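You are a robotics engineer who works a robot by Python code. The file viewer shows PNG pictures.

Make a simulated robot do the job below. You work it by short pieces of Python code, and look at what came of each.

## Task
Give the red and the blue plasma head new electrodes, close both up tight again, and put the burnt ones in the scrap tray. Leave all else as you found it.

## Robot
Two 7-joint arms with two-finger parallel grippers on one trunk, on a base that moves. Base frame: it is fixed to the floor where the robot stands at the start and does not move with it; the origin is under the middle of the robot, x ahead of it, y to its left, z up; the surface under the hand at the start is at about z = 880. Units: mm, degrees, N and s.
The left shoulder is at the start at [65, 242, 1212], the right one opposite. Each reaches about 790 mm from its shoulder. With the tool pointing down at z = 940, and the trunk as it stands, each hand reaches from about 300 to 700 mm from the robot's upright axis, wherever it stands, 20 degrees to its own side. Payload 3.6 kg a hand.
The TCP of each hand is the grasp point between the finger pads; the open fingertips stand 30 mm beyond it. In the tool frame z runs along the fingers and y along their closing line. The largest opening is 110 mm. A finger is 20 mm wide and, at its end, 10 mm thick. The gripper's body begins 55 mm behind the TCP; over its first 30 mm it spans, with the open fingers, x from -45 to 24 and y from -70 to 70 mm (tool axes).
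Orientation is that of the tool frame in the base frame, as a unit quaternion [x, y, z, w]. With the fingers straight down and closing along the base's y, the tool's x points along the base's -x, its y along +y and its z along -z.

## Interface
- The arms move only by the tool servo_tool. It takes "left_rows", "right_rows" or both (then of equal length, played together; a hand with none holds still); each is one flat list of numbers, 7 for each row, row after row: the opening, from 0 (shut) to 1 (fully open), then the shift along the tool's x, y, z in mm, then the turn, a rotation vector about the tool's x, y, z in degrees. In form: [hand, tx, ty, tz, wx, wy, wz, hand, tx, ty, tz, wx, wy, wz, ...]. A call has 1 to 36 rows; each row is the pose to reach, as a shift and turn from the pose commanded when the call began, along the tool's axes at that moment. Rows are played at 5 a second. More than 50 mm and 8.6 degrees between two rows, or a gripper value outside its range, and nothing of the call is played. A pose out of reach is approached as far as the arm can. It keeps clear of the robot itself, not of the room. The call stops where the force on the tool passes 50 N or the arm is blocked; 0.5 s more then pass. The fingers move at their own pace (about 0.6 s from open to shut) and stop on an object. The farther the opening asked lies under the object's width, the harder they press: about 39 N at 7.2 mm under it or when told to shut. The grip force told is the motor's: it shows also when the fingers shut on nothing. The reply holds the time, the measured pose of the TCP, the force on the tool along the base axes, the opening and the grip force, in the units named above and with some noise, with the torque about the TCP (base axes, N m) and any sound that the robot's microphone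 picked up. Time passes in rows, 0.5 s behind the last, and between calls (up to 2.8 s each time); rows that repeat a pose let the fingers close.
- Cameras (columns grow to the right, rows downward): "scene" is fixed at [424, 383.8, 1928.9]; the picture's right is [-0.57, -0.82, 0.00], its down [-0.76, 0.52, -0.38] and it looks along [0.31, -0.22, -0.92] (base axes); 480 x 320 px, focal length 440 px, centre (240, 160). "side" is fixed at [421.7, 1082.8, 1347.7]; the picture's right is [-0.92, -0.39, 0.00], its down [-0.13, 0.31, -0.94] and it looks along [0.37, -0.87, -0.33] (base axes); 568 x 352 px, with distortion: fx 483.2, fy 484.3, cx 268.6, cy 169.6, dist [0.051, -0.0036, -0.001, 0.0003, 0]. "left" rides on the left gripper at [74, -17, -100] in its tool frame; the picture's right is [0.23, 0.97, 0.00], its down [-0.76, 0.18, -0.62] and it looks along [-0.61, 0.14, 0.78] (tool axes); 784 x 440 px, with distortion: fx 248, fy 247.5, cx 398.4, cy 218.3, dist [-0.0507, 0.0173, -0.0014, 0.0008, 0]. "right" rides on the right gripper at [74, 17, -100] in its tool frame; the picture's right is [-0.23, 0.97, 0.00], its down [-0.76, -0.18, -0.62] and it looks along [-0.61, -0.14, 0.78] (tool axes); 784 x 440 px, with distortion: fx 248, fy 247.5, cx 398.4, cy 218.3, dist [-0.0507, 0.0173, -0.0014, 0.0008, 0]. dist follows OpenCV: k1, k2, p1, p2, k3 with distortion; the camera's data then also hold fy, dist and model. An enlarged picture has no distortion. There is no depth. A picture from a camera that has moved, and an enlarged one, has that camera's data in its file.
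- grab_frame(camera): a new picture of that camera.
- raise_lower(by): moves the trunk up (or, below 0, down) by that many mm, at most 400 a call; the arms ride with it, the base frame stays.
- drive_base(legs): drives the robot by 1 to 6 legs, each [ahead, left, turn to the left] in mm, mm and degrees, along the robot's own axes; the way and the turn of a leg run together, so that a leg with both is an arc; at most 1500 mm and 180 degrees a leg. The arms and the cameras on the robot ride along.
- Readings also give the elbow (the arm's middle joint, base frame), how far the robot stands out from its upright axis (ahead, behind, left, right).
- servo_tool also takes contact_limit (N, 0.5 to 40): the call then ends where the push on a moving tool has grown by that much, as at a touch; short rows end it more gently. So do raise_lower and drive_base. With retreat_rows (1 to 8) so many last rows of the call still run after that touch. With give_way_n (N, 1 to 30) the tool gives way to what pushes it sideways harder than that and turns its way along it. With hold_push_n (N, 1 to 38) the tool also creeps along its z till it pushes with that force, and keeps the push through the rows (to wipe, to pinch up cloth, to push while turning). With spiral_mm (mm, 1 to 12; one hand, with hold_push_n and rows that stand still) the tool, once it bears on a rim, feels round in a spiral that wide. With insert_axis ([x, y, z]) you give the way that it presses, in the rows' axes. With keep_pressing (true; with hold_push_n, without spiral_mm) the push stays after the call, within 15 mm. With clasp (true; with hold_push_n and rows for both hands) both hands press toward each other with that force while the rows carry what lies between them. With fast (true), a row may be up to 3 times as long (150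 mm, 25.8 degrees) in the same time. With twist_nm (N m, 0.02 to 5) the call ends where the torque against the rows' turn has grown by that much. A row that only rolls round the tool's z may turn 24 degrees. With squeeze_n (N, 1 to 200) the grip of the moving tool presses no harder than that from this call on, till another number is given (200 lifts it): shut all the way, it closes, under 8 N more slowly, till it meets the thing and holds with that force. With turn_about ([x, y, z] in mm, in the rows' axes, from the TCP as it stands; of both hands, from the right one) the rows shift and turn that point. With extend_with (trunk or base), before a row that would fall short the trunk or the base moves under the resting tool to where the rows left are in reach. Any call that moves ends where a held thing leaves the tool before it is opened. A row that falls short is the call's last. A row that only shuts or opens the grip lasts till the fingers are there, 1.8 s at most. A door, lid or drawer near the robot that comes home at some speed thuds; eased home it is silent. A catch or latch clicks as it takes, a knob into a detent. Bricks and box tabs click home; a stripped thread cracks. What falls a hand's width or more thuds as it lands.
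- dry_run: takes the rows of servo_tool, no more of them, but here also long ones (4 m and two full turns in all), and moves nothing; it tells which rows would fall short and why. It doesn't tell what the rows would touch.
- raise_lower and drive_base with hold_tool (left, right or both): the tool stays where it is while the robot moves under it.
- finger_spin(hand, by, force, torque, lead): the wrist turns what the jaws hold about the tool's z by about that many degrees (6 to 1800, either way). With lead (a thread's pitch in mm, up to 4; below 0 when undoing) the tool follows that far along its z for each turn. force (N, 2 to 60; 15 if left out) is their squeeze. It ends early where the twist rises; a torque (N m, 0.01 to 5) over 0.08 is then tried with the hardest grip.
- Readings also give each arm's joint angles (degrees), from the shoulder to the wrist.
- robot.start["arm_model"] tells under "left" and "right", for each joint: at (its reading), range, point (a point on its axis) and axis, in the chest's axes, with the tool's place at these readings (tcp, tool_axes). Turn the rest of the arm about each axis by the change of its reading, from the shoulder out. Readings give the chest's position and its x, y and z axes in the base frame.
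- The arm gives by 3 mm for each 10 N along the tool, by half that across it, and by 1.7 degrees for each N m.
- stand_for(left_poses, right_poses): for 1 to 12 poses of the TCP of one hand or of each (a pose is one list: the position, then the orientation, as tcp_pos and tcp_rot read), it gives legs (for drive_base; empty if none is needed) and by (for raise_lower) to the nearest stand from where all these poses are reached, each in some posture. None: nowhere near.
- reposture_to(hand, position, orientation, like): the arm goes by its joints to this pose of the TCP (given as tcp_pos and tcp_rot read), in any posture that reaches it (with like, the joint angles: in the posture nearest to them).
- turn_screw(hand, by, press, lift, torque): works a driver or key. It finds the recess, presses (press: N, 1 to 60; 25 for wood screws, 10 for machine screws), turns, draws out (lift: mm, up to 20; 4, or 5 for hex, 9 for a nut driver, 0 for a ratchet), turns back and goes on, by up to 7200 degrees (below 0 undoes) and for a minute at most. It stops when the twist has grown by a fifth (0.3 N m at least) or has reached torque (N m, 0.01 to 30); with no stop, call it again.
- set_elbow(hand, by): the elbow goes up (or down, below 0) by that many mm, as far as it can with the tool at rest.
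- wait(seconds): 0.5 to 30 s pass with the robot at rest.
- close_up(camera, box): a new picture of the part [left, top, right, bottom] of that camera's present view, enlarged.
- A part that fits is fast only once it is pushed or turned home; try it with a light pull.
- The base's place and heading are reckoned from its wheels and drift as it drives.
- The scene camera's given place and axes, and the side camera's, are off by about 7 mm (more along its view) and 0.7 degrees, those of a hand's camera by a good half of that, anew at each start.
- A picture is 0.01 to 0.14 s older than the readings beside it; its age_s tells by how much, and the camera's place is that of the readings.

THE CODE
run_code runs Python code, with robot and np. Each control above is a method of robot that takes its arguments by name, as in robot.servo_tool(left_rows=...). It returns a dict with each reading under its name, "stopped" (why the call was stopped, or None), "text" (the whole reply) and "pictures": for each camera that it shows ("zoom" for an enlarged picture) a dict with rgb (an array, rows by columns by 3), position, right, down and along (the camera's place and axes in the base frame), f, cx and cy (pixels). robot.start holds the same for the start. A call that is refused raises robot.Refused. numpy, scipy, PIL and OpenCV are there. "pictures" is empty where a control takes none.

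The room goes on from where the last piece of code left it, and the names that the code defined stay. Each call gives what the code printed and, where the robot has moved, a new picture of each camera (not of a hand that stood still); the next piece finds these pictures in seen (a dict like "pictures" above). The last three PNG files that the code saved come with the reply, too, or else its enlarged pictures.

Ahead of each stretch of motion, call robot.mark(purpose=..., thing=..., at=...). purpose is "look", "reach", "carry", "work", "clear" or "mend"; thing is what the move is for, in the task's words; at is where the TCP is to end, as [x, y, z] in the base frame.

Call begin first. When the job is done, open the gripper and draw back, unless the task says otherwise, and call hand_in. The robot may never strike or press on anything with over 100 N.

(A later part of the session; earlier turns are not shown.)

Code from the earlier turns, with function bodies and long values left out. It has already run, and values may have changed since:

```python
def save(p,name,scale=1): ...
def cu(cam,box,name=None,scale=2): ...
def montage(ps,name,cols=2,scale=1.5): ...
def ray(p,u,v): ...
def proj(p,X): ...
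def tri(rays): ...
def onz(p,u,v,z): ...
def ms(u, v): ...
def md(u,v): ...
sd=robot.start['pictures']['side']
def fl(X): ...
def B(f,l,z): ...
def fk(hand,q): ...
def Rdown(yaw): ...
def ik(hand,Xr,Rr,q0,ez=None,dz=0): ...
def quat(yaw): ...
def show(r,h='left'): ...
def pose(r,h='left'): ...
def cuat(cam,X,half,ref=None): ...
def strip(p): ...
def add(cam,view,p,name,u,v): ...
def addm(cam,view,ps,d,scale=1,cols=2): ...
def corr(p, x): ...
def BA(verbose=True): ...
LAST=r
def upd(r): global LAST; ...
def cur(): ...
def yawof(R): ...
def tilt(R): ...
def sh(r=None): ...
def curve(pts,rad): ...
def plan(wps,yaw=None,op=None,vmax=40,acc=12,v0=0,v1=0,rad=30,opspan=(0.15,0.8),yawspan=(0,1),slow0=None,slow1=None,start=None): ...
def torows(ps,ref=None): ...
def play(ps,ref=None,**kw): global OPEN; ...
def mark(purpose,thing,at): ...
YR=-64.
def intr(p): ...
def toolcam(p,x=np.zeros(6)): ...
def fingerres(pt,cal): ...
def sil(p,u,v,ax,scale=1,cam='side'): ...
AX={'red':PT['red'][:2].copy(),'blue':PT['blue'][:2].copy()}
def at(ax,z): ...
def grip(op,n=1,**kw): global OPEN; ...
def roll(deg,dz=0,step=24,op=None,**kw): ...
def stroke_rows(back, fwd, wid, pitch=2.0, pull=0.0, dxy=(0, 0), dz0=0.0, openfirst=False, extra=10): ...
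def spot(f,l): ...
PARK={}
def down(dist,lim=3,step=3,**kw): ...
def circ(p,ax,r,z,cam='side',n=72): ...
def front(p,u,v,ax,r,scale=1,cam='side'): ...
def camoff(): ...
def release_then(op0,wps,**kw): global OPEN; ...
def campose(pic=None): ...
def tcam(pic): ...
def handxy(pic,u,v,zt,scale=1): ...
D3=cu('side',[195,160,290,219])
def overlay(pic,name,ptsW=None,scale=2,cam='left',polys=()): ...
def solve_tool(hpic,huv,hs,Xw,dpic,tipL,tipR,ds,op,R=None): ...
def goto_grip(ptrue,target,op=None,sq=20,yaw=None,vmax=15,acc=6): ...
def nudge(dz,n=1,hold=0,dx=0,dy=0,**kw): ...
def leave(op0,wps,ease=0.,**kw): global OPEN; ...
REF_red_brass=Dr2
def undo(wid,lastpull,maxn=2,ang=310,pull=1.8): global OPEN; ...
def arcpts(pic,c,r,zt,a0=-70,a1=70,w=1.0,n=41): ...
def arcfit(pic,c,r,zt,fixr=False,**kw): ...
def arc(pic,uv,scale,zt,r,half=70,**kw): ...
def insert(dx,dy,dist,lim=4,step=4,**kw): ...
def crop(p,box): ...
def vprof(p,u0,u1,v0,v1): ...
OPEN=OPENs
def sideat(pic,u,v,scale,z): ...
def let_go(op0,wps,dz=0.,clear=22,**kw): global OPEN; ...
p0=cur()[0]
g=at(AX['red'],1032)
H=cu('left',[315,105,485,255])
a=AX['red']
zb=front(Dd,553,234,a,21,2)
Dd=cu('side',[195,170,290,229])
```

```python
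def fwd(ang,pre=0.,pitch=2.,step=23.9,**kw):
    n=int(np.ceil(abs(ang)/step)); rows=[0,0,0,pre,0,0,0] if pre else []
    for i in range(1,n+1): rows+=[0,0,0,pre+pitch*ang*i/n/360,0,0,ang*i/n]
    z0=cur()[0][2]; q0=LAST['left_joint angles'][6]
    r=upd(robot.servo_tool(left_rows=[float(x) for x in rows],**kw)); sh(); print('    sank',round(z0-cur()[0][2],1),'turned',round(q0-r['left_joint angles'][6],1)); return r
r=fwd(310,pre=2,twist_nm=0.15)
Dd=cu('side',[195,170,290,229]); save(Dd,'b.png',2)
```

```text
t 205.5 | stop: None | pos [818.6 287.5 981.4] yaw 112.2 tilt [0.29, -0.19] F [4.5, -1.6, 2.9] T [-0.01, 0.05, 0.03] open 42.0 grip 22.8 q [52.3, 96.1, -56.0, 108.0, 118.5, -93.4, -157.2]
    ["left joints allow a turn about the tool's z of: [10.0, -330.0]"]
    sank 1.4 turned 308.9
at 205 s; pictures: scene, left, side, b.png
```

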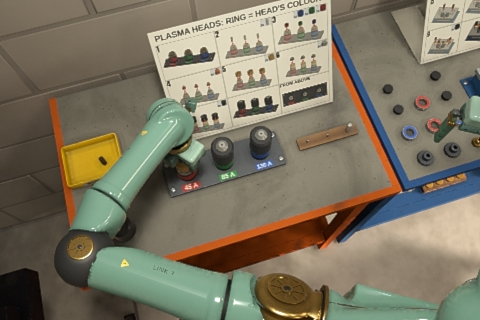

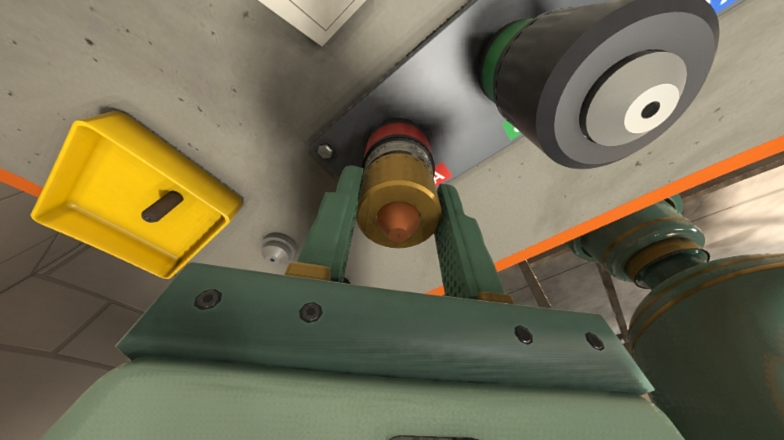

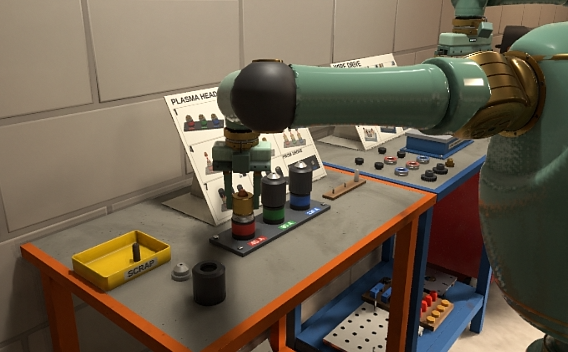

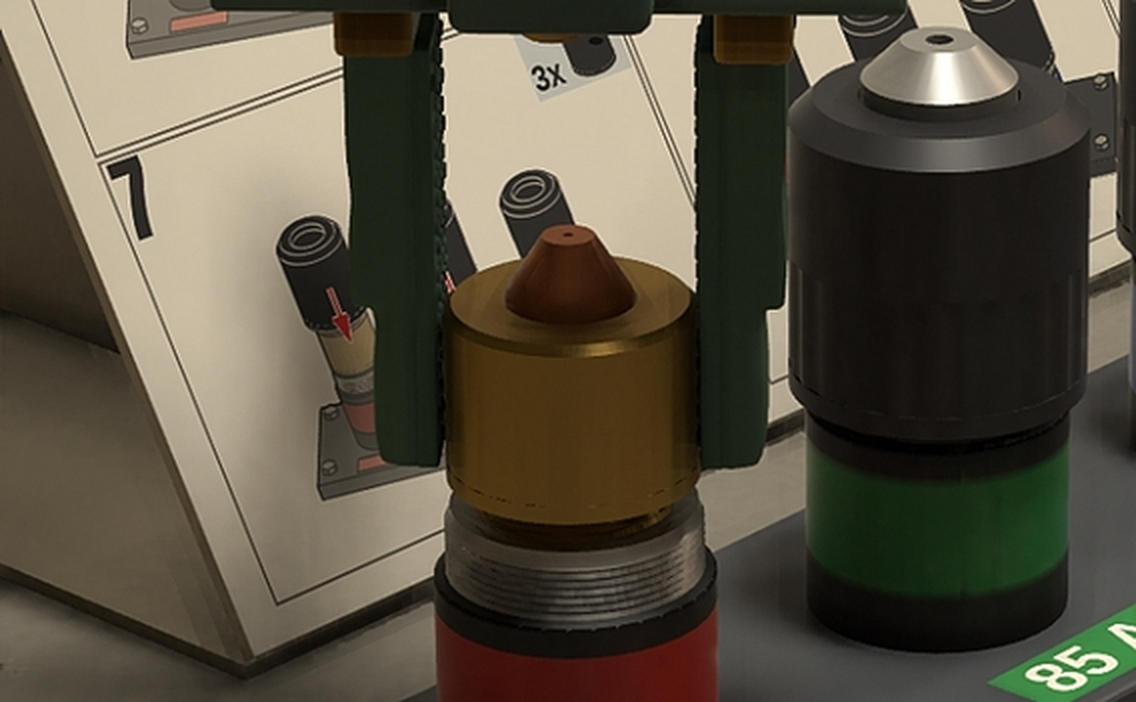

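```python
def back(ang,wid,extra=10,dz=0.,recentre=True):
    global OPEN
    p,R=cur(); Fb=np.array(LAST['left_contact_force']); d=R.T@np.array([Fb[0],Fb[1],0])*0.13 if recentre and np.hypot(*Fb[:2])>2 else np.zeros(3)
    o=(wid+extra)/110; n=int(np.ceil(abs(ang)/23.9)); rows=[o,0,0,0,0,0,0]
    for i in range(1,n+1): rows+=[o,d[0]*i/n,d[1]*i/n,dz*i/n,0,0,ang*i/n]
    rows+=[0,d[0],d[1],dz,0,0,ang]
    r=upd(robot.servo_tool(left_rows=[float(x) for x in rows])); OPEN=0; sh(); return r
back(-310,42.5,dz=-1)
r=fwd(310,twist_nm=0.1)
if r['stopped'] is None:
    back(-310,42.5); r=fwd(310,twist_nm=0.1)
Dd=cu('side',[195,175,290,245]); bx=(215,50,355,260); montage([crop(x,bx) for x in (REF_red_brass,Dd)],'a.png',cols=2,scale=3.5)
```

```text
t 210.4 | stop: None | pos [818.8 287.3 980.6] yaw 62.3 tilt [0.08, 0.31] F [-1.3, 0.5, 0.2] T [0.0, -0.09, -0.01] open 42.3 grip 23.1 q [35.0, 97.8, -40.5, 107.9, 119.4, -90.8, 151.8]
    ["left joints allow a turn about the tool's z of: [320.0, -20.0]"]
t 213.5 | stop: None | pos [817.2 287.7 979.5] yaw 112.0 tilt [0.16, 0.03] F [0.8, 0.8, 1.7] T [-0.02, 0.0, 0.04] open 42.3 grip 22.7 q [45.1, 96.6, -49.4, 107.9, 119.0, -92.5, -157.8]
    ["left joints allow a turn about the tool's z of: [10.0, -330.0]"]
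    sank 1.1 turned 309.6
t 217.6 | stop: None | pos [816.8 287.7 979.6] yaw 61.8 tilt [0.1, 0.06] F [-0.8, 1.3, 1.9] T [0.02, 0.04, 0.02] open 42.3 grip 23.2 q [20.8, 101.1, -30.0, 107.8, 120.1, -84.9, 148.8]
    ["left joints allow a turn about the tool's z of: [320.0, -70.0]"]
t 220.6 | stop: None | pos [817.9 288.1 977. ] yaw 112.2 tilt [0.22, -0.29] F [3.4, -0.4, 1.0] T [-0.18, 0.14, 0.05] open 42.3 grip 23.5 q [43.2, 97.0, -48.0, 108.0, 118.9, -91.5, -158.2]
    ["left joints allow a turn about the tool's z of: [10.0, -360.0]"]
    sank 2.6 turned 307.0
at 221 s; pictures: scene, left, side, a.png
```

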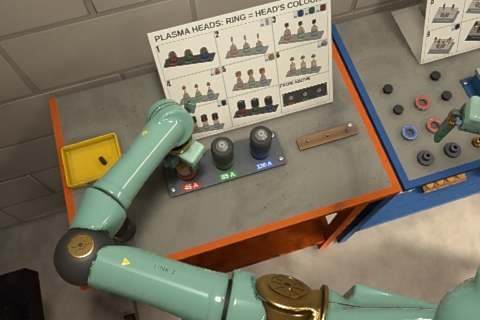

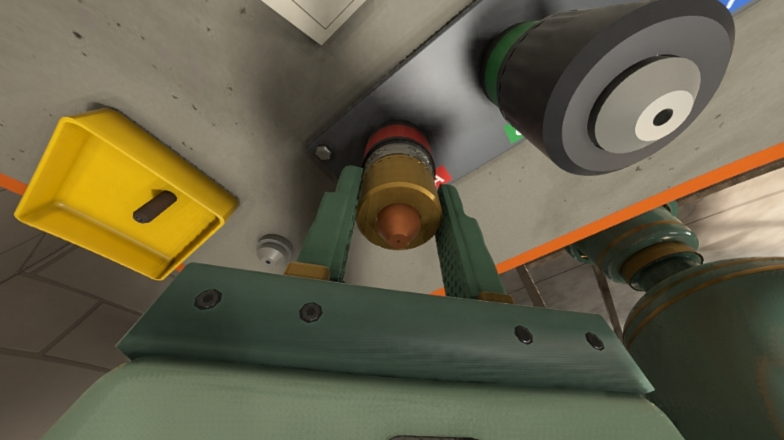

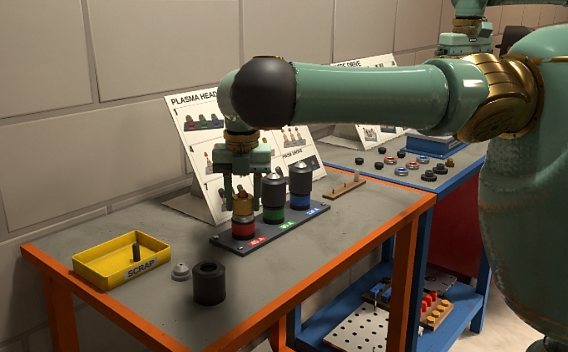

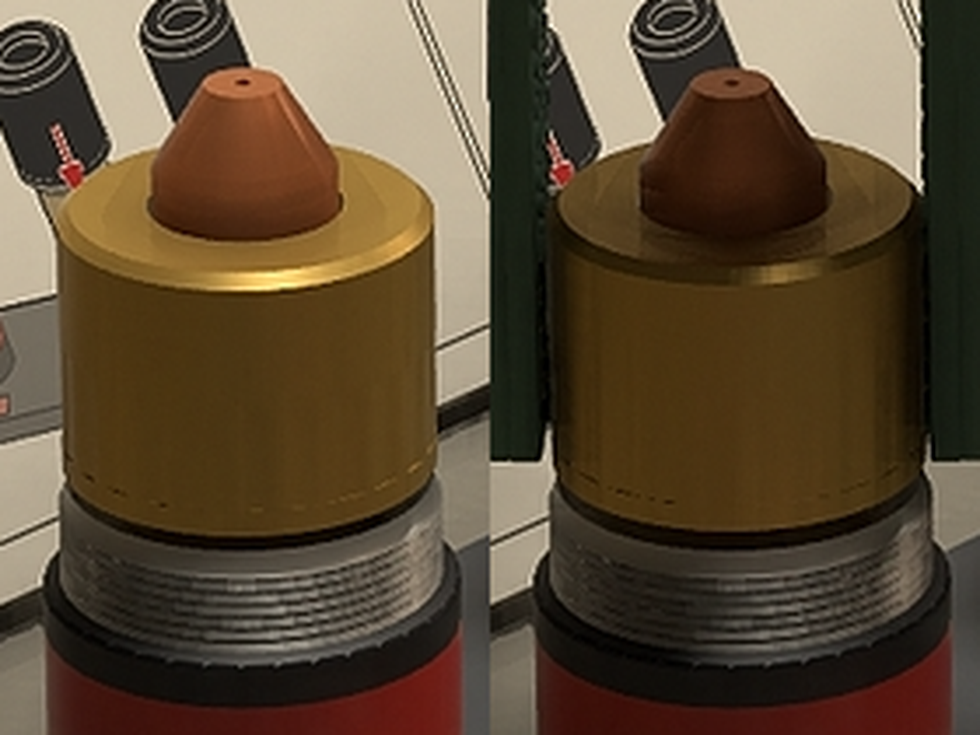

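```python
back(-310,42.5)
r=fwd(220,step=10,twist_nm=0.25)
```

```text
t 224.8 | stop: None | pos [817.5 288.1 976.9] yaw 62.3 tilt [0.39, 0.24] F [-2.0, 0.4, 0.3] T [0.02, -0.01, 0.03] open 42.6 grip 23.1 q [23.0, 99.7, -31.8, 107.8, 118.8, -86.0, 150.1]
    ["left joints allow a turn about the tool's z of: [320.0, -70.0]"]
t 228.6 | stop: stopped in row 16 (left hand): the torque grew by the amount asked; the commanded pose is now the measured one | pos [817.  286.9 975.2] yaw -88.9 tilt [-0.0, 0.16] F [-0.9, 0.5, 1.6] T [0.01, 0.0, -0.32] open 42.6 grip 22.7 q [34.4, 97.7, -40.6, 107.7, 119.0, -89.8, 0.0]
    ["left joints allow a turn about the tool's z of: [170.0, -220.0]", 'stopped in row 16 (left hand): the torque grew by the amount asked; the commanded pose is now the measured one']
    sank 1.7 turned 150.1
at 229 s; pictures: scene, left, side
```

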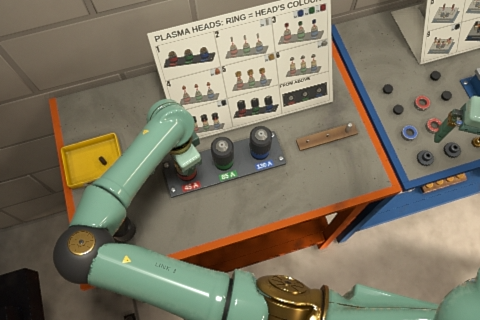

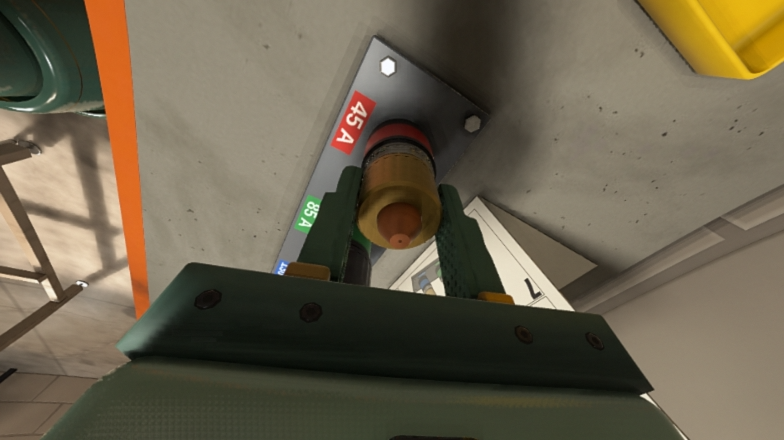

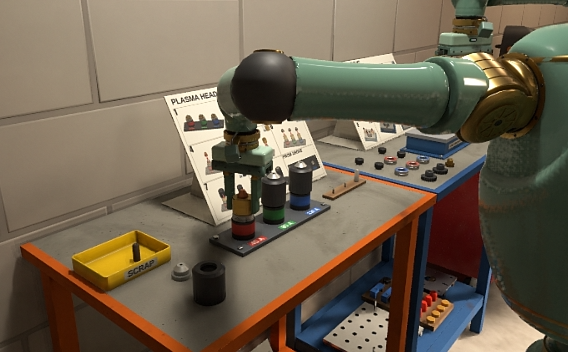

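```python
r=fwd(5,step=2.5,squeeze_n=200)
```

```text
t 229.3 | stop: None | pos [817.  287.  975.2] yaw -92.4 tilt [-0.08, 0.08] F [0.6, -2.5, 0.8] T [0.04, -0.04, 0.35] open 42.1 grip 38.4 q [34.5, 97.9, -40.8, 107.7, 119.0, -89.6, -3.4]
    ["left joints allow a turn about the tool's z of: [170.0, -230.0]"]
    sank 0.0 turned 3.4
at 229 s; pictures: scene, left, side
```

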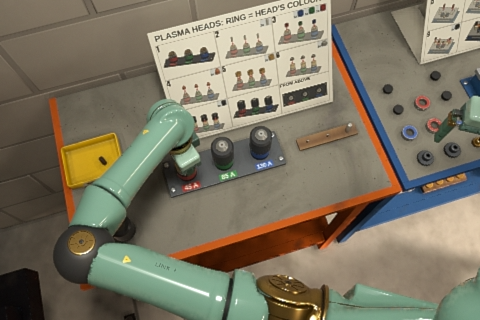

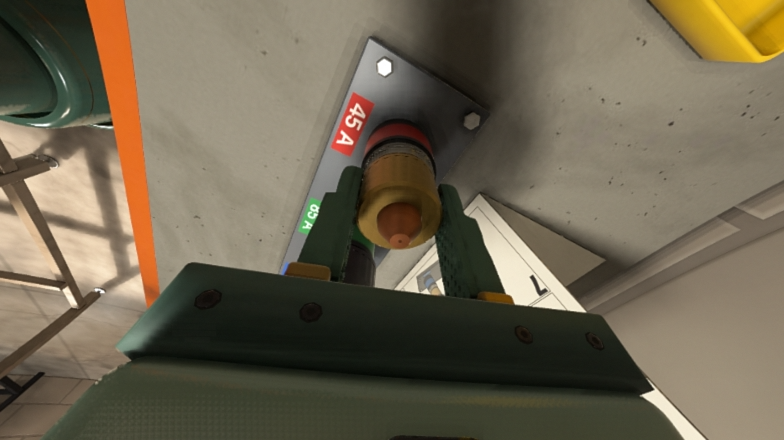

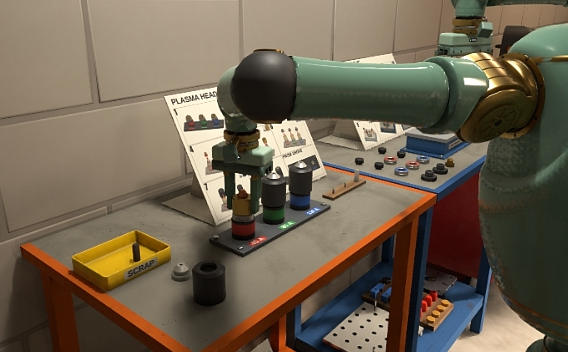

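```python
r=fwd(4,step=2)
```

```text
t 229.9 | stop: None | pos [818.1 288.4 976.9] yaw -96.2 tilt [-0.08, 0.09] F [-1.9, 0.5, 0.6] T [0.03, -0.03, 0.57] open 42.1 grip 38.1 q [34.7, 97.7, -40.9, 107.6, 119.2, -89.9, -7.3]
    ["left joints allow a turn about the tool's z of: [160.0, -230.0]"]
    sank -1.7 turned 3.9
at 230 s; pictures: scene, left, side
```

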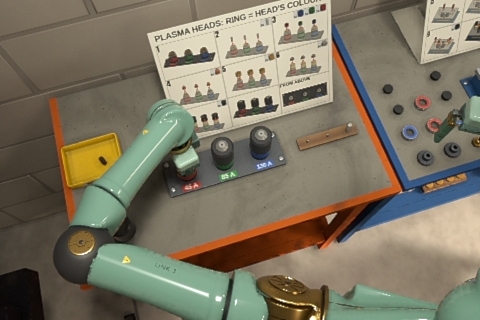

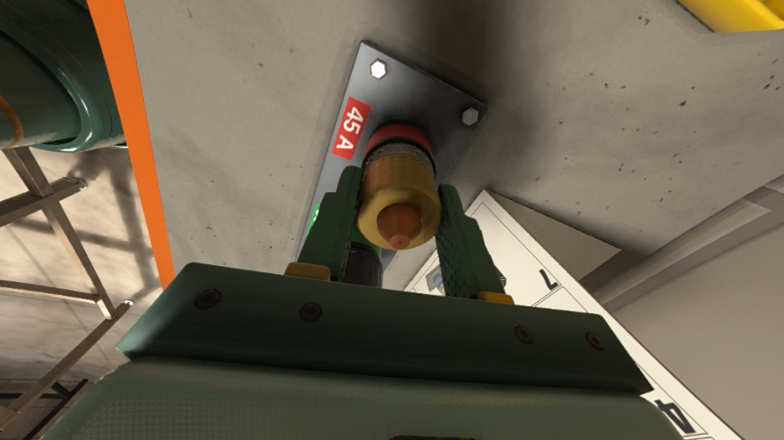

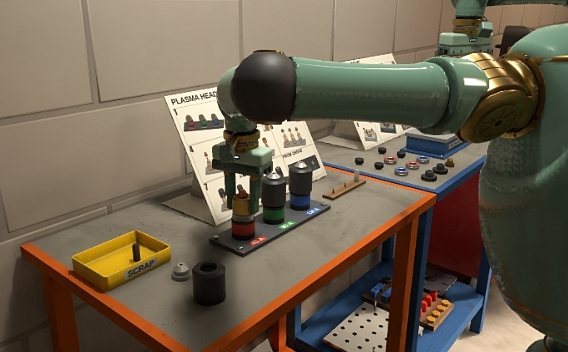

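```python
p0=cur()[0]; pk=PARK['shield'][0]; g=at(pk,940)
mark('reach','shield of the red plasma head',at(pk,918))
r=let_go(58,[at(p0,1048),at(pk,1025),g],clear=30,yaw=YR,op=42,vmax=34,acc=7,rad=28,yawspan=(0.2,0.85),opspan=(0.3,0.7))
H=cu('left',[335,145,465,218]); Dd=cu('side',[135,235,230,294]); montage([H,Dd],'a.png',scale=1.25)
Dd2=cu('side',[195,175,290,245]); bx=(215,50,355,260); montage([crop(x,bx) for x in (REF_red_brass,Dd2)],'b.png',cols=2,scale=3)
```

```text
t 233.9 | stop: None | pos [863.5 453.1 939.9] yaw -65.0 tilt [-0.06, -0.1] F [-0.8, -0.3, 0.1] T [-0.01, -0.03, -0.01] open 41.9 grip 0.1 q [42.7, 108.4, -70.0, 89.7, 126.7, -68.4, -17.5]
    ["left joints allow a turn about the tool's z of: [160.0, -220.0]"]
    rows 17 err [5.1, -2.0, -0.1]
at 234 s; pictures: scene, left, side, a.png, b.png
```

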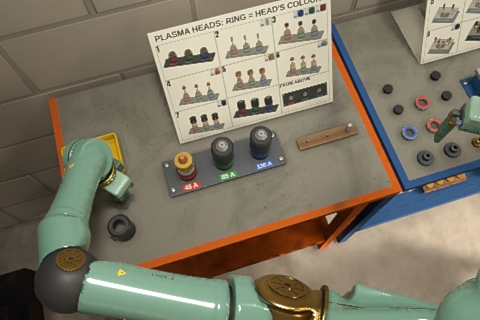

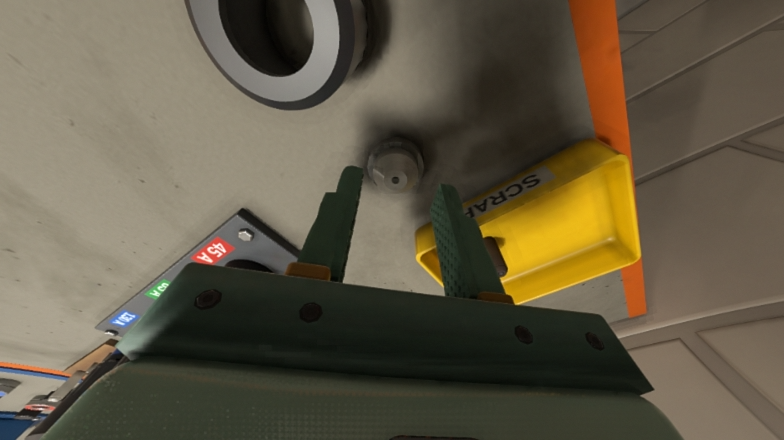

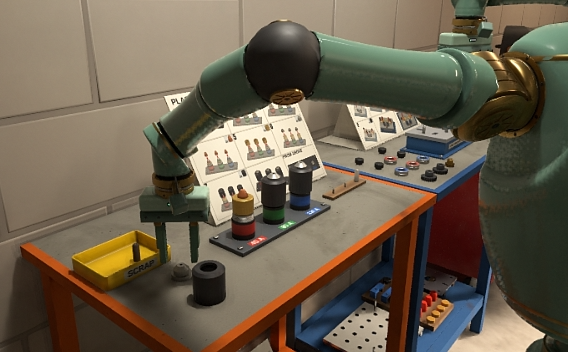

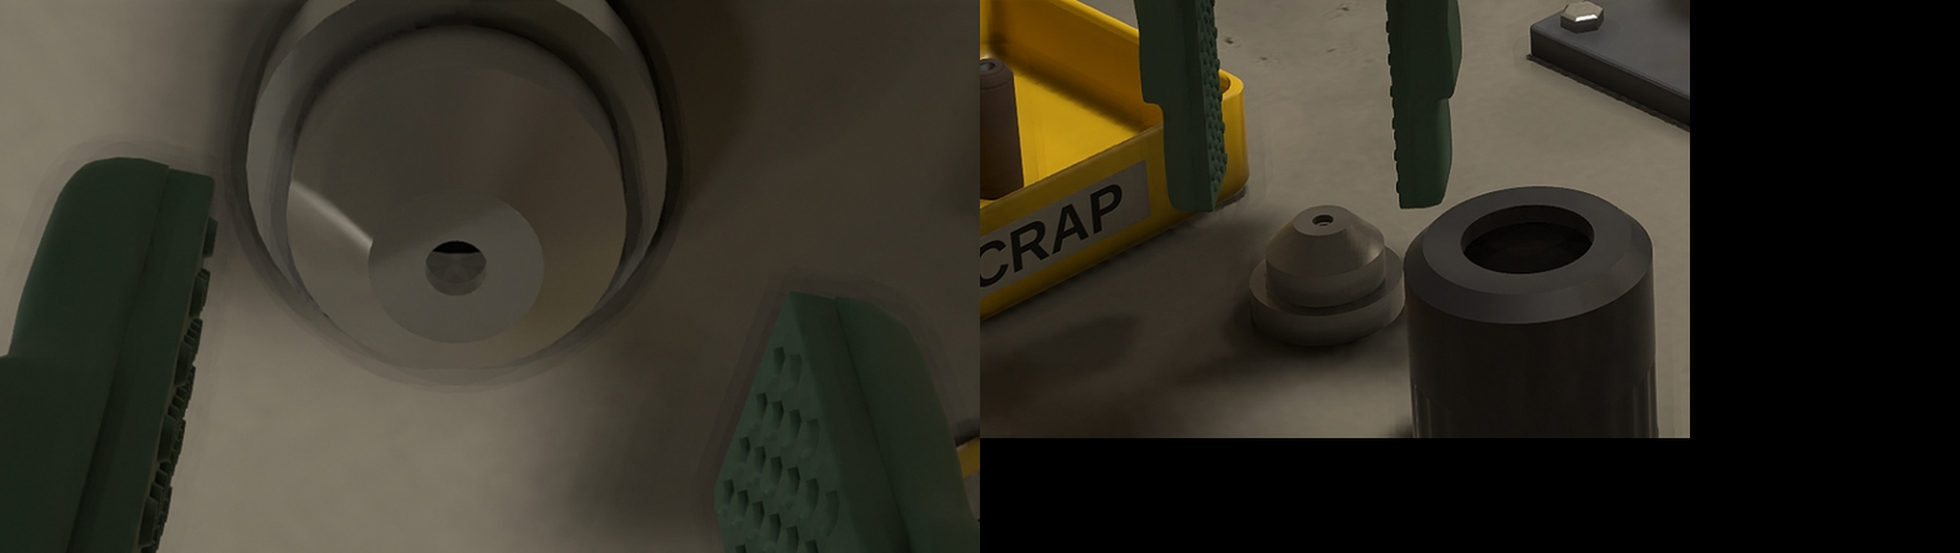

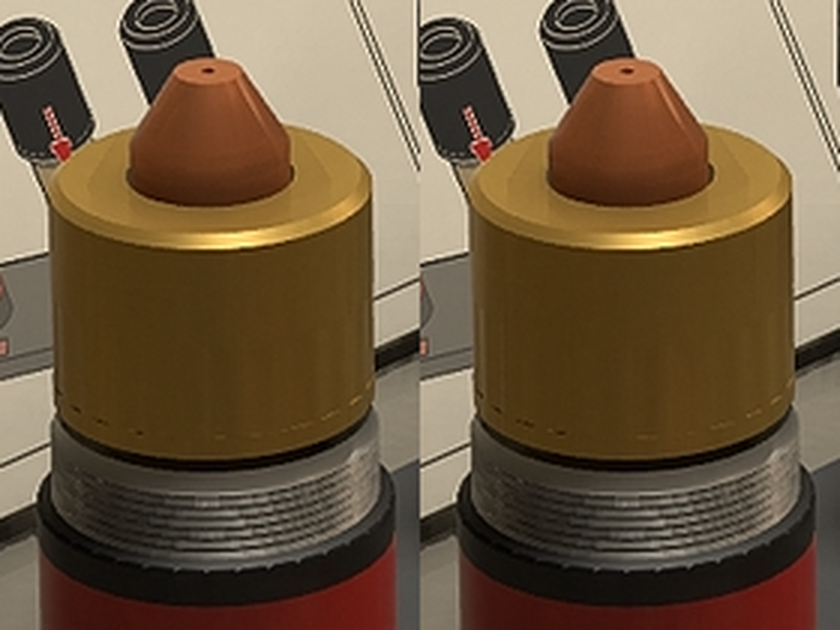

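```python
Sw=sideat(Dd,1323-980,219,1.25,884.8+22.4)
pt_,e=solve_tool(H,(456,268),1.25,Sw,Dd,(1213-980,211),(1402-980,209),1.25,41.9); print(Sw,pt_,e,cur()[1].T@(Sw-pt_))
assert np.linalg.norm(pt_-cur()[0])<5
r=goto_grip(pt_,at(Sw,Sw[2]+10.3),op=39,sq=20,vmax=9,acc=4,yaw=YR)
H=cu('left',[335,170,465,243]); save(H,'a.png',1)
```

```text
[860.3 454.1 907.2] [863.5 452.9 937.8] [ 0.8  0.1  0.6  0.9 -1.8 -0.9] [ 2.5 -2.4 30.6]
t 236.1 | stop: None | pos [858.6 454.7 918.7] yaw -63.9 tilt [0.47, 0.11] F [0.6, -0.2, 1.5] T [-0.02, -0.01, -0.01] open 26.7 grip 18.5 q [41.8, 107.1, -72.3, 89.8, 124.4, -63.9, -17.3]
    ["left joints allow a turn about the tool's z of: [160.0, -220.0]"]
    rows 7 err [-1.73, 0.64, 1.2]
at 236 s; pictures: scene, left, side, a.png
```

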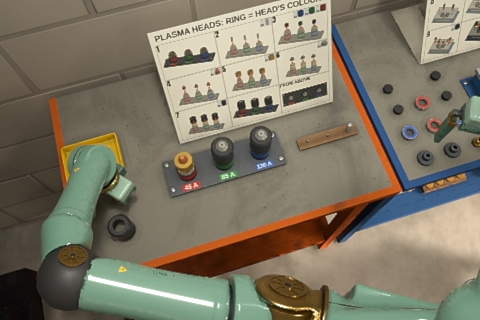

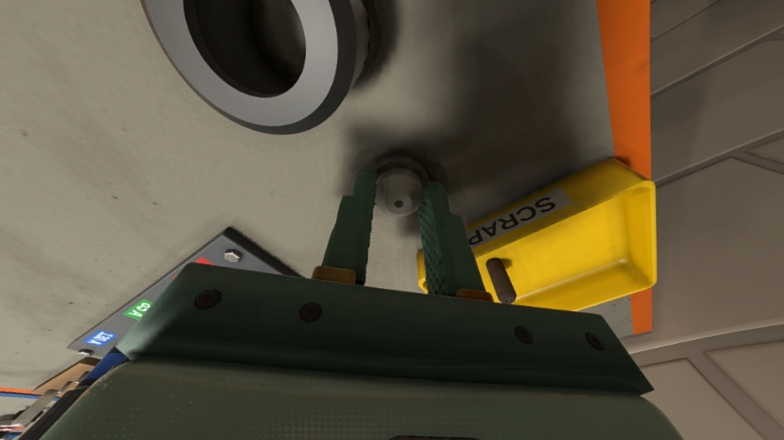

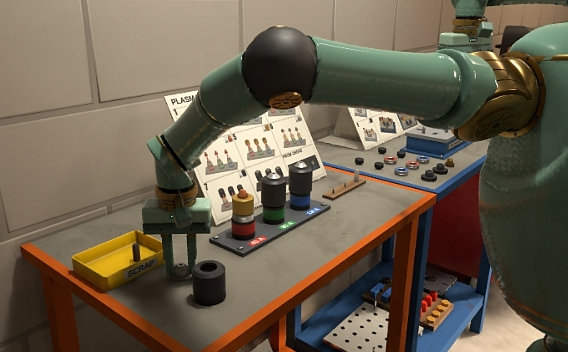

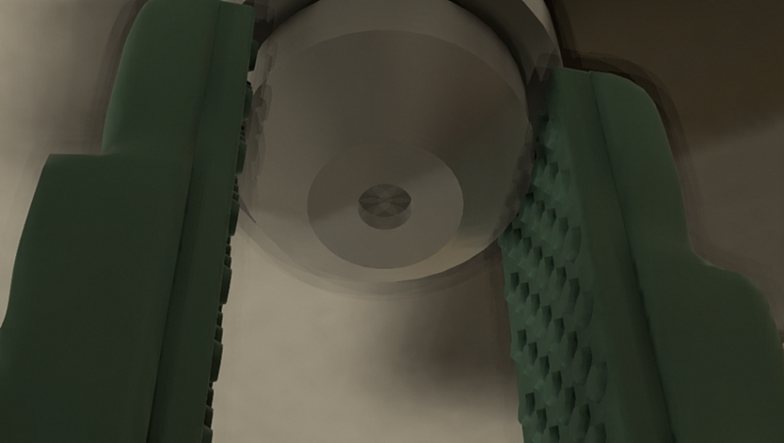

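```python
p0=cur()[0]; g=at(AX['red'],1035)
mark('carry','shield of the red plasma head',at(AX['red'],1014))
r=play(plan([at(p0,1025),at(AX['red'],1064),g],yaw=YR,vmax=32,acc=7,rad=35))
H=cu('left',[325,115,475,220]); Dd=cu('side',[195,165,290,224]); save(H,'a.png',1.5); save(Dd,'b.png',2)
```

```text
t 239.3 | stop: None | pos [ 818.2  288.  1036.9] yaw -64.0 tilt [-0.29, 0.18] F [0.0, 0.4, -0.8] T [0.0, 0.02, 0.02] open 26.7 grip 19.1 q [24.2, 105.4, -26.0, 107.9, 129.6, -92.9, 24.3]
    ["left joints allow a turn about the tool's z of: [200.0, -190.0]"]
    rows 14 err [-0.4, 0.3, 1.9]
at 239 s; pictures: scene, left, side, a.png, b.png
```

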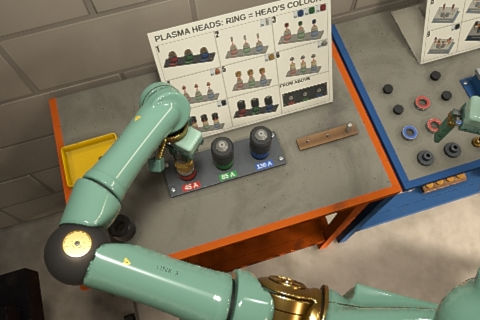

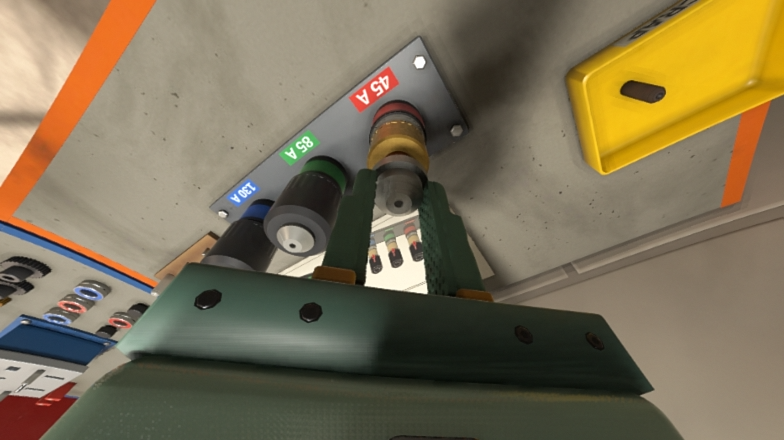

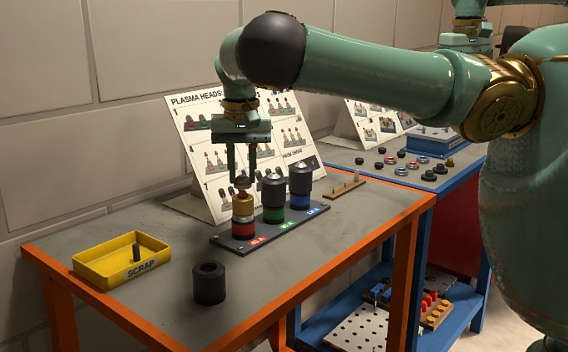

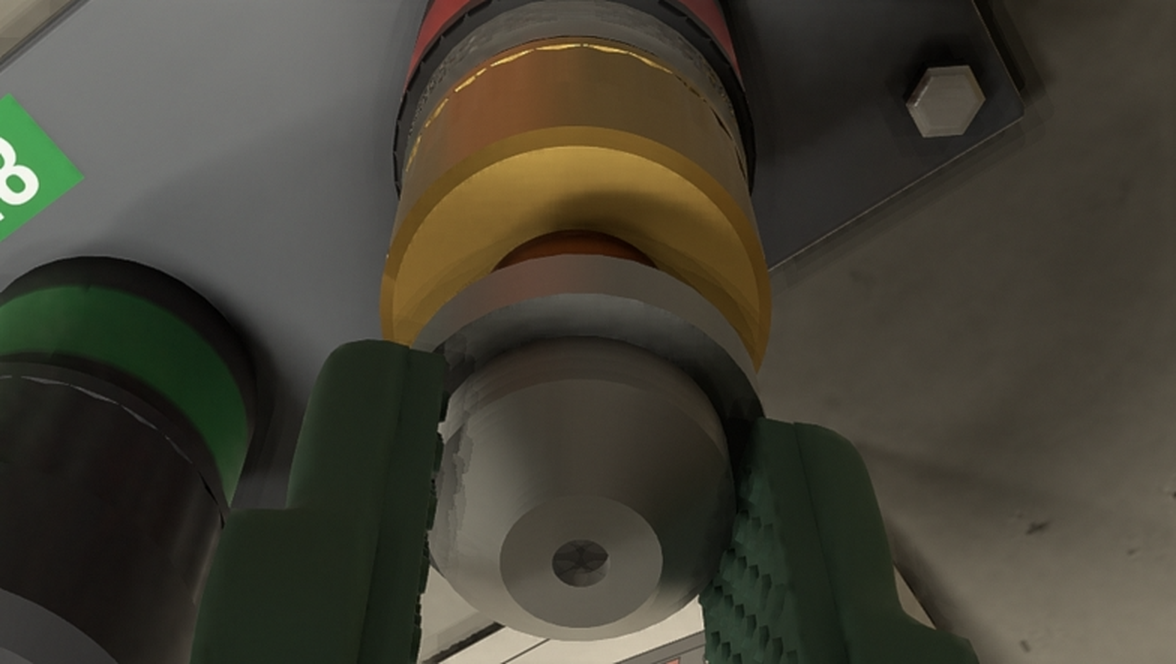

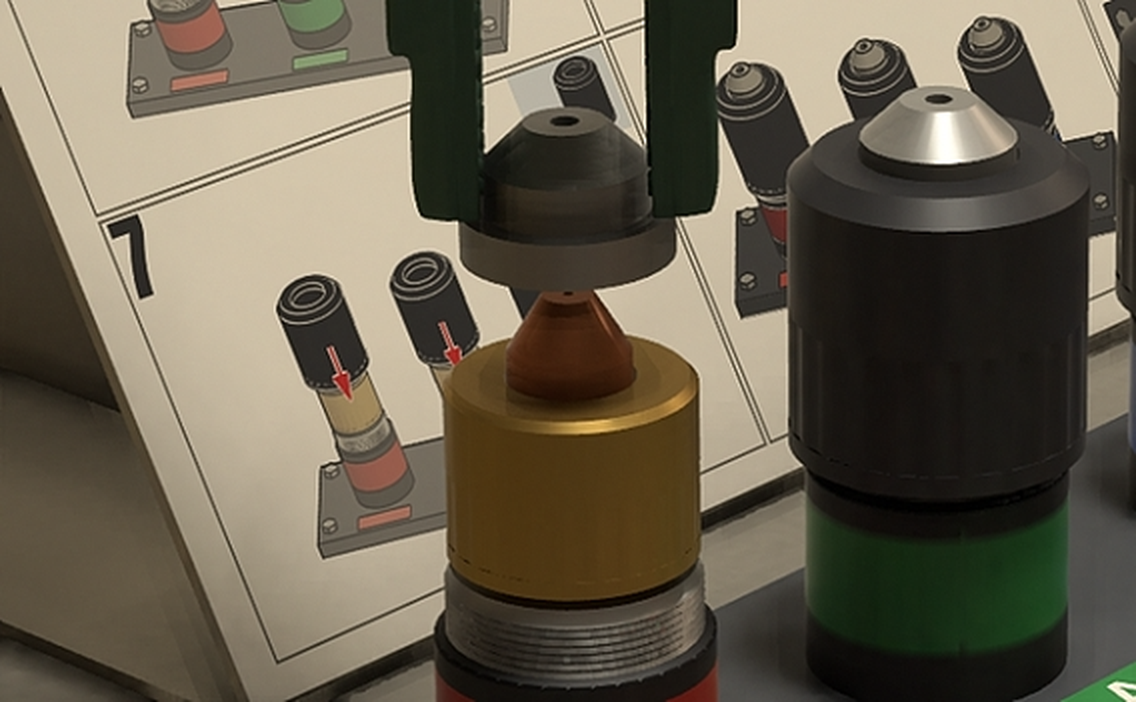

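```python
a=AX['red']; zt=front(Dd,565,219,a,9.6,2)+24; ztop=sil(Dd,564,120,a,2); zn=zt-ztop[1]; print(zt,ztop)
c1=arc(H,(578,293),1.5,zn+15.3,18.0,half=45)[1]; c2=arc(H,(577,146),1.5,zt-981,19.8)[1]; print('tip',handxy(H,580,563,zn,1.5),c1,c2)
dx,dy=c2[0]-c1[0],c2[1]-c1[1]; print(dx,dy); assert np.hypot(dx,dy)<2.5
mark('work','shield onto the red plasma head',at(AX['red'],1014))
r=insert(dx,dy,ztop[1]-1003.4+5,lim=5)
Dd=cu('side',[195,160,290,219]); bx=(205,125,365,275); montage([crop(x,bx) for x in (D3,Dd)],'a.png',cols=2,scale=3)
```

```text
1036.0 [  -0.  1025.8]
tip [ 0.1 -0.2 10.2] [-0.3, -0.12, 18.0, 0.02] [-0.1, -0.27, 19.78, 0.02]
0.19999999999999998 -0.15000000000000002
t 241.3 | stop: stopped in row 7 (left hand): the force on the tool changed by as much as was asked; the commanded pose now lies on the row's line, as far along as the tool got | pos [ 818.4  287.9 1014.5] yaw -64.0 tilt [-0.29, 0.18] F [0.4, -0.3, -0.3] T [-0.01, -0.05, 0.02] open 26.7 grip 18.9 q [23.7, 103.7, -28.3, 108.1, 126.0, -90.0, 23.7]
    ["left joints allow a turn about the tool's z of: [200.0, -190.0]", "stopped in row 7 (left hand): the force on the tool changed by as much as was asked; the commanded pose now lies on the row's line, as far along as the tool got"]
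    went 22.4
at 241 s; pictures: scene, left, side, a.png
```

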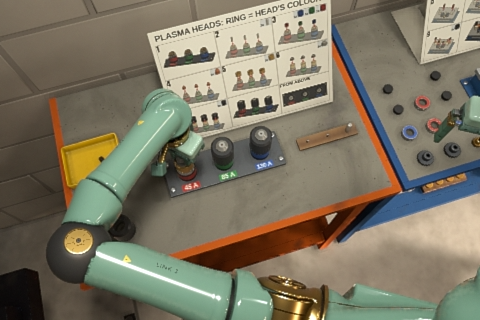

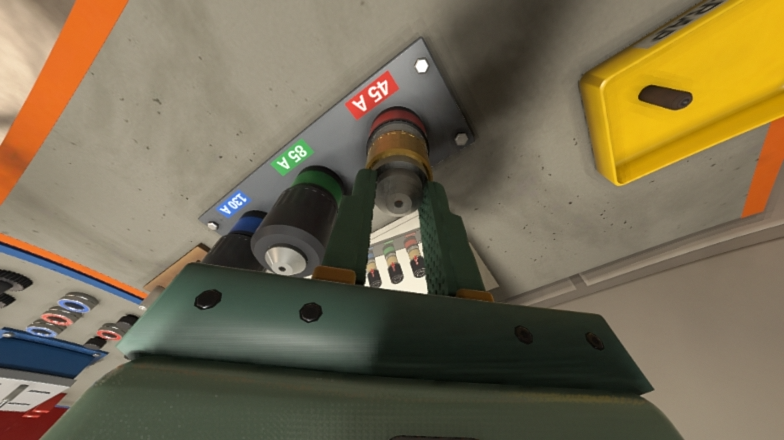

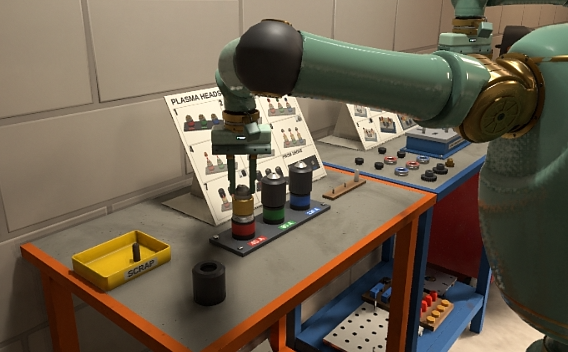

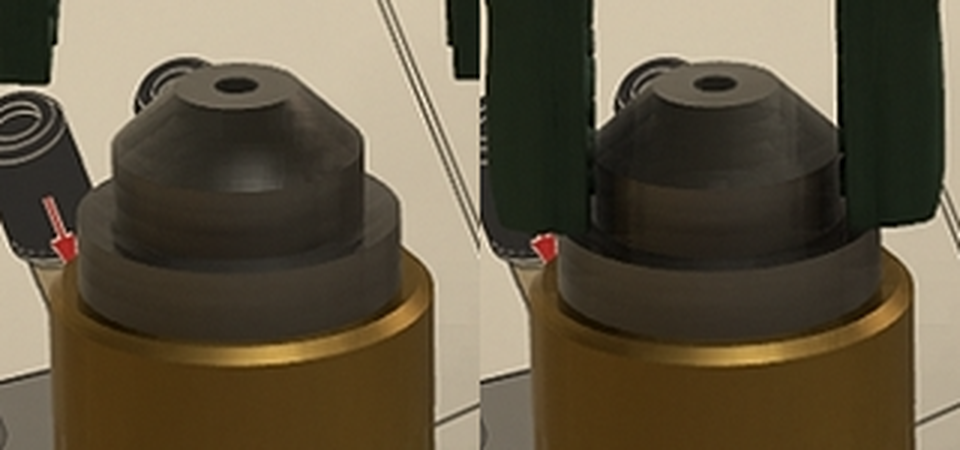

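```python
p0=cur()[0]; pk=PARK['cap'][0]; g=at(pk,976)
mark('reach','black cap of the red plasma head',pk)
r=let_go(42,[at(p0,1056),at(pk,1035),g],dz=0.3,yaw=-4,op=70,vmax=34,acc=7,rad=28,yawspan=(0.15,0.85),opspan=(0.2,0.6))
H=cu('left',[315,105,485,235]); Dd=cu('side',[160,235,255,310]); montage([H,Dd],'a.png',scale=1.25)
```

```text
t 245.5 | stop: None | pos [782.5 490.5 975.1] yaw -4.1 tilt [-0.01, -0.34] F [-0.1, 0.3, 0.0] T [0.02, 0.02, 0.0] open 69.7 grip 0.0 q [40.3, 126.7, -77.3, 108.1, 129.8, -56.1, 35.9]
    ["left joints allow a turn about the tool's z of: [230.0, -170.0]"]
    rows 18 err [0.3, 0.3, -0.9]
at 245 s; pictures: scene, left, side, a.png
```

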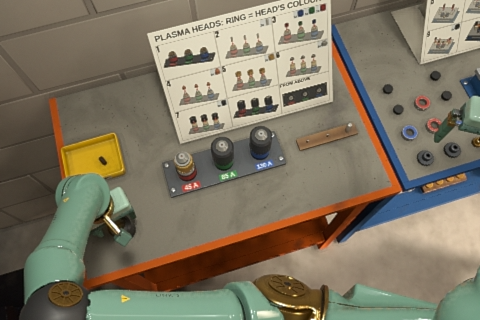

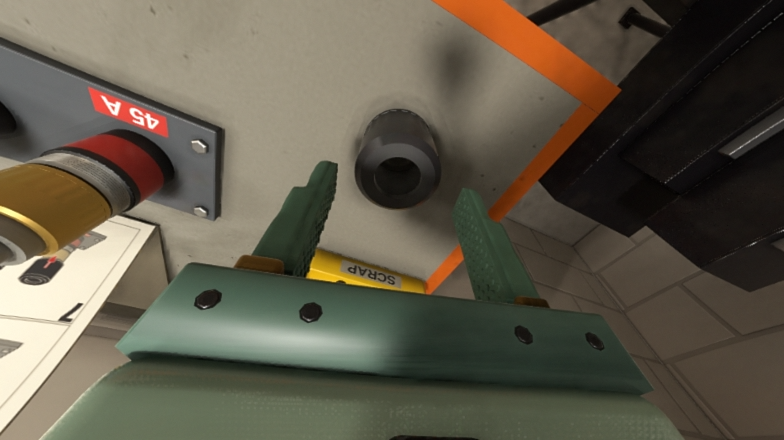

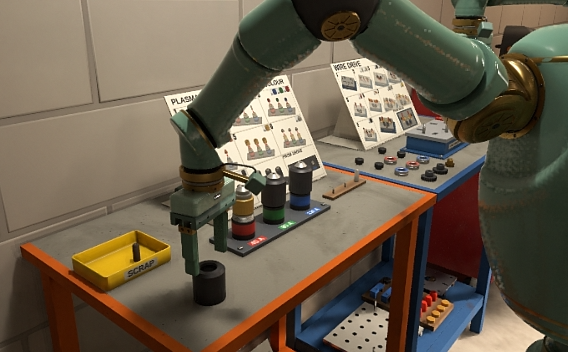

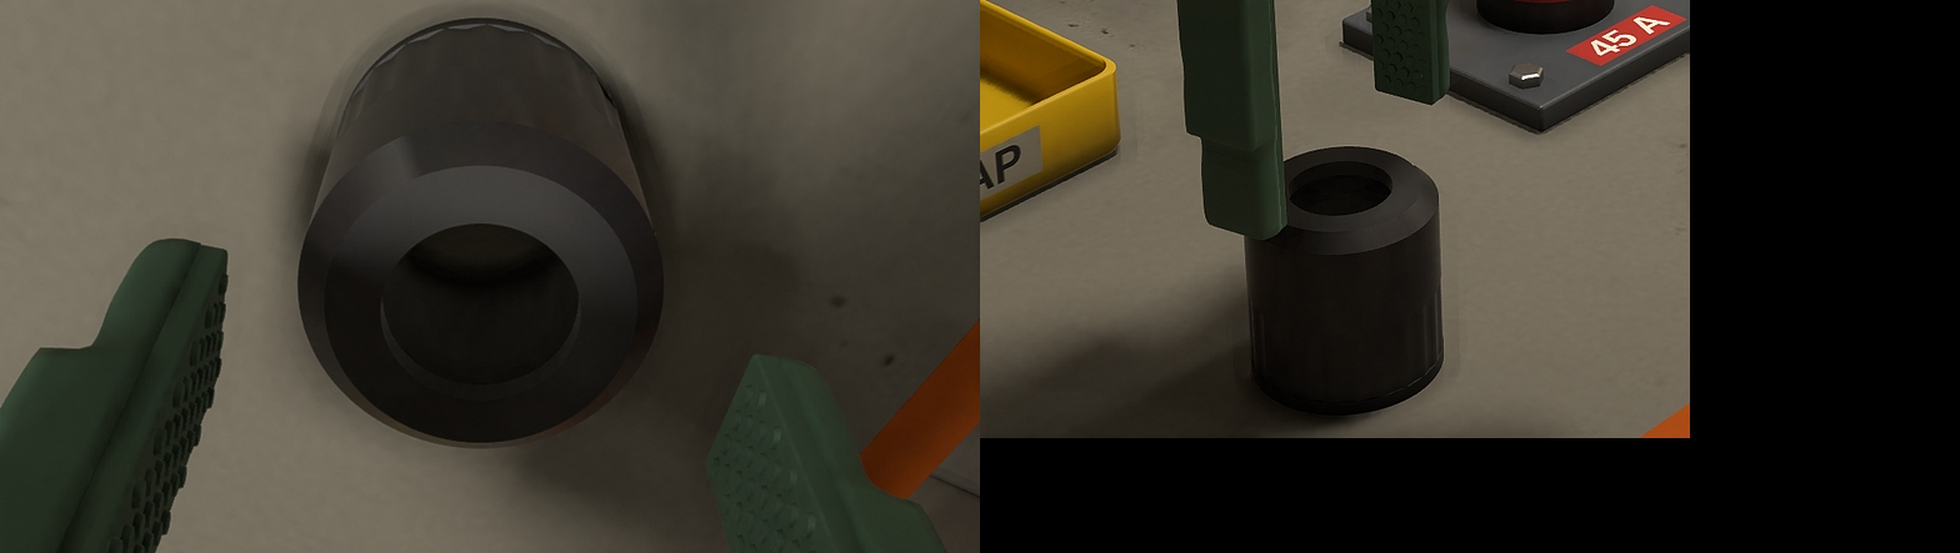

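```python
fb_=sideat(Dd,1345-980,415,1.25,884.8); n=fb_[:2]-sd['position'][:2]; n/=np.linalg.norm(n); cc=fb_[:2]+26.5*n
zc=sil(Dd,1340-980,188,cc,1.25); print(cc,zc)
Cw=sideat(Dd,1340-980,188,1.25,zc[1])
pt_,e=solve_tool(H,(480,304),1.25,Cw,Dd,(1286-980,231),(1431-980,104),1.25,69.7); print(Cw,pt_,e,cur()[1].T@(Cw-pt_))
zt=pt_[2]-Cw[2]
print(arc(H,(480,223),1.25,zt,14.2)[1],arc(H,(480,166),1.25,zt,22.7)[1],arc(H,(480,18),1.25,pt_[2]-884.8,26.7,half=50)[1])
```

```text
[783.3 491.8] [  1.7 940.2]
[781.9 490.9 940.2] [783.9 492.  974.2] [ 0.2  5.8 -2.7 -4.8 -1.7  2.3] [ 2.  -1.  34.1]
[1.68, -0.99, 14.39, 0.03] [1.68, -1.01, 22.48, 0.02] [1.39, -0.57, 26.97, 0.02]
at 245 s; pictures: none, as the robot has not moved
```

```python
p,R=cur(); g=p+R@np.array([1.6,-0.95,0])-[0,0,49.5]
r=goto_grip(p,g,op=66,sq=25,vmax=14,acc=5)
assert 52<r['left_opening']<55 and r['stopped'] is None
p0=g; g=at(AX['red'],1052)
mark('carry','black cap of the red plasma head',at(AX['red'],982))
r=play(plan([at(p0,1040),at(AX['red'],1078),g],yaw=62,vmax=32,acc=7,rad=35,yawspan=(0.2,0.92),start=(p0,cur()[1])),ref=(p0,cur()[1]))
H=cu('left',[305,85,495,280]); Dd=cu('side',[195,150,290,225]); save(H,'a.png',1.5); save(Dd,'b.png',2)
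```

```text
t 247.7 | stop: None | pos [782.7 490.2 926. ] yaw -4.2 tilt [0.12, 0.11] F [0.7, -1.0, 1.4] T [0.0, -0.03, -0.02] open 53.5 grip 18.4 q [38.7, 120.7, -81.6, 106.5, 123.0, -48.5, 37.0]
    ["left joints allow a turn about the tool's z of: [220.0, -170.0]"]
    rows 8 err [1.86, 0.53, 0.39]
t 251.1 | stop: None | pos [ 819.7  287.7 1052.5] yaw 62.1 tilt [-0.12, 0.2] F [0.6, -0.5, -0.7] T [0.03, -0.02, -0.02] open 53.5 grip 23.3 q [3.9, 127.4, -24.1, 107.6, 141.8, -67.1, 130.2]
    ["left joints allow a turn about the tool's z of: [330.0, -60.0]"]
    rows 16 err [1.1, 0.0, 0.5]
at 251 s; pictures: scene, left, side, a.png, b.png
```

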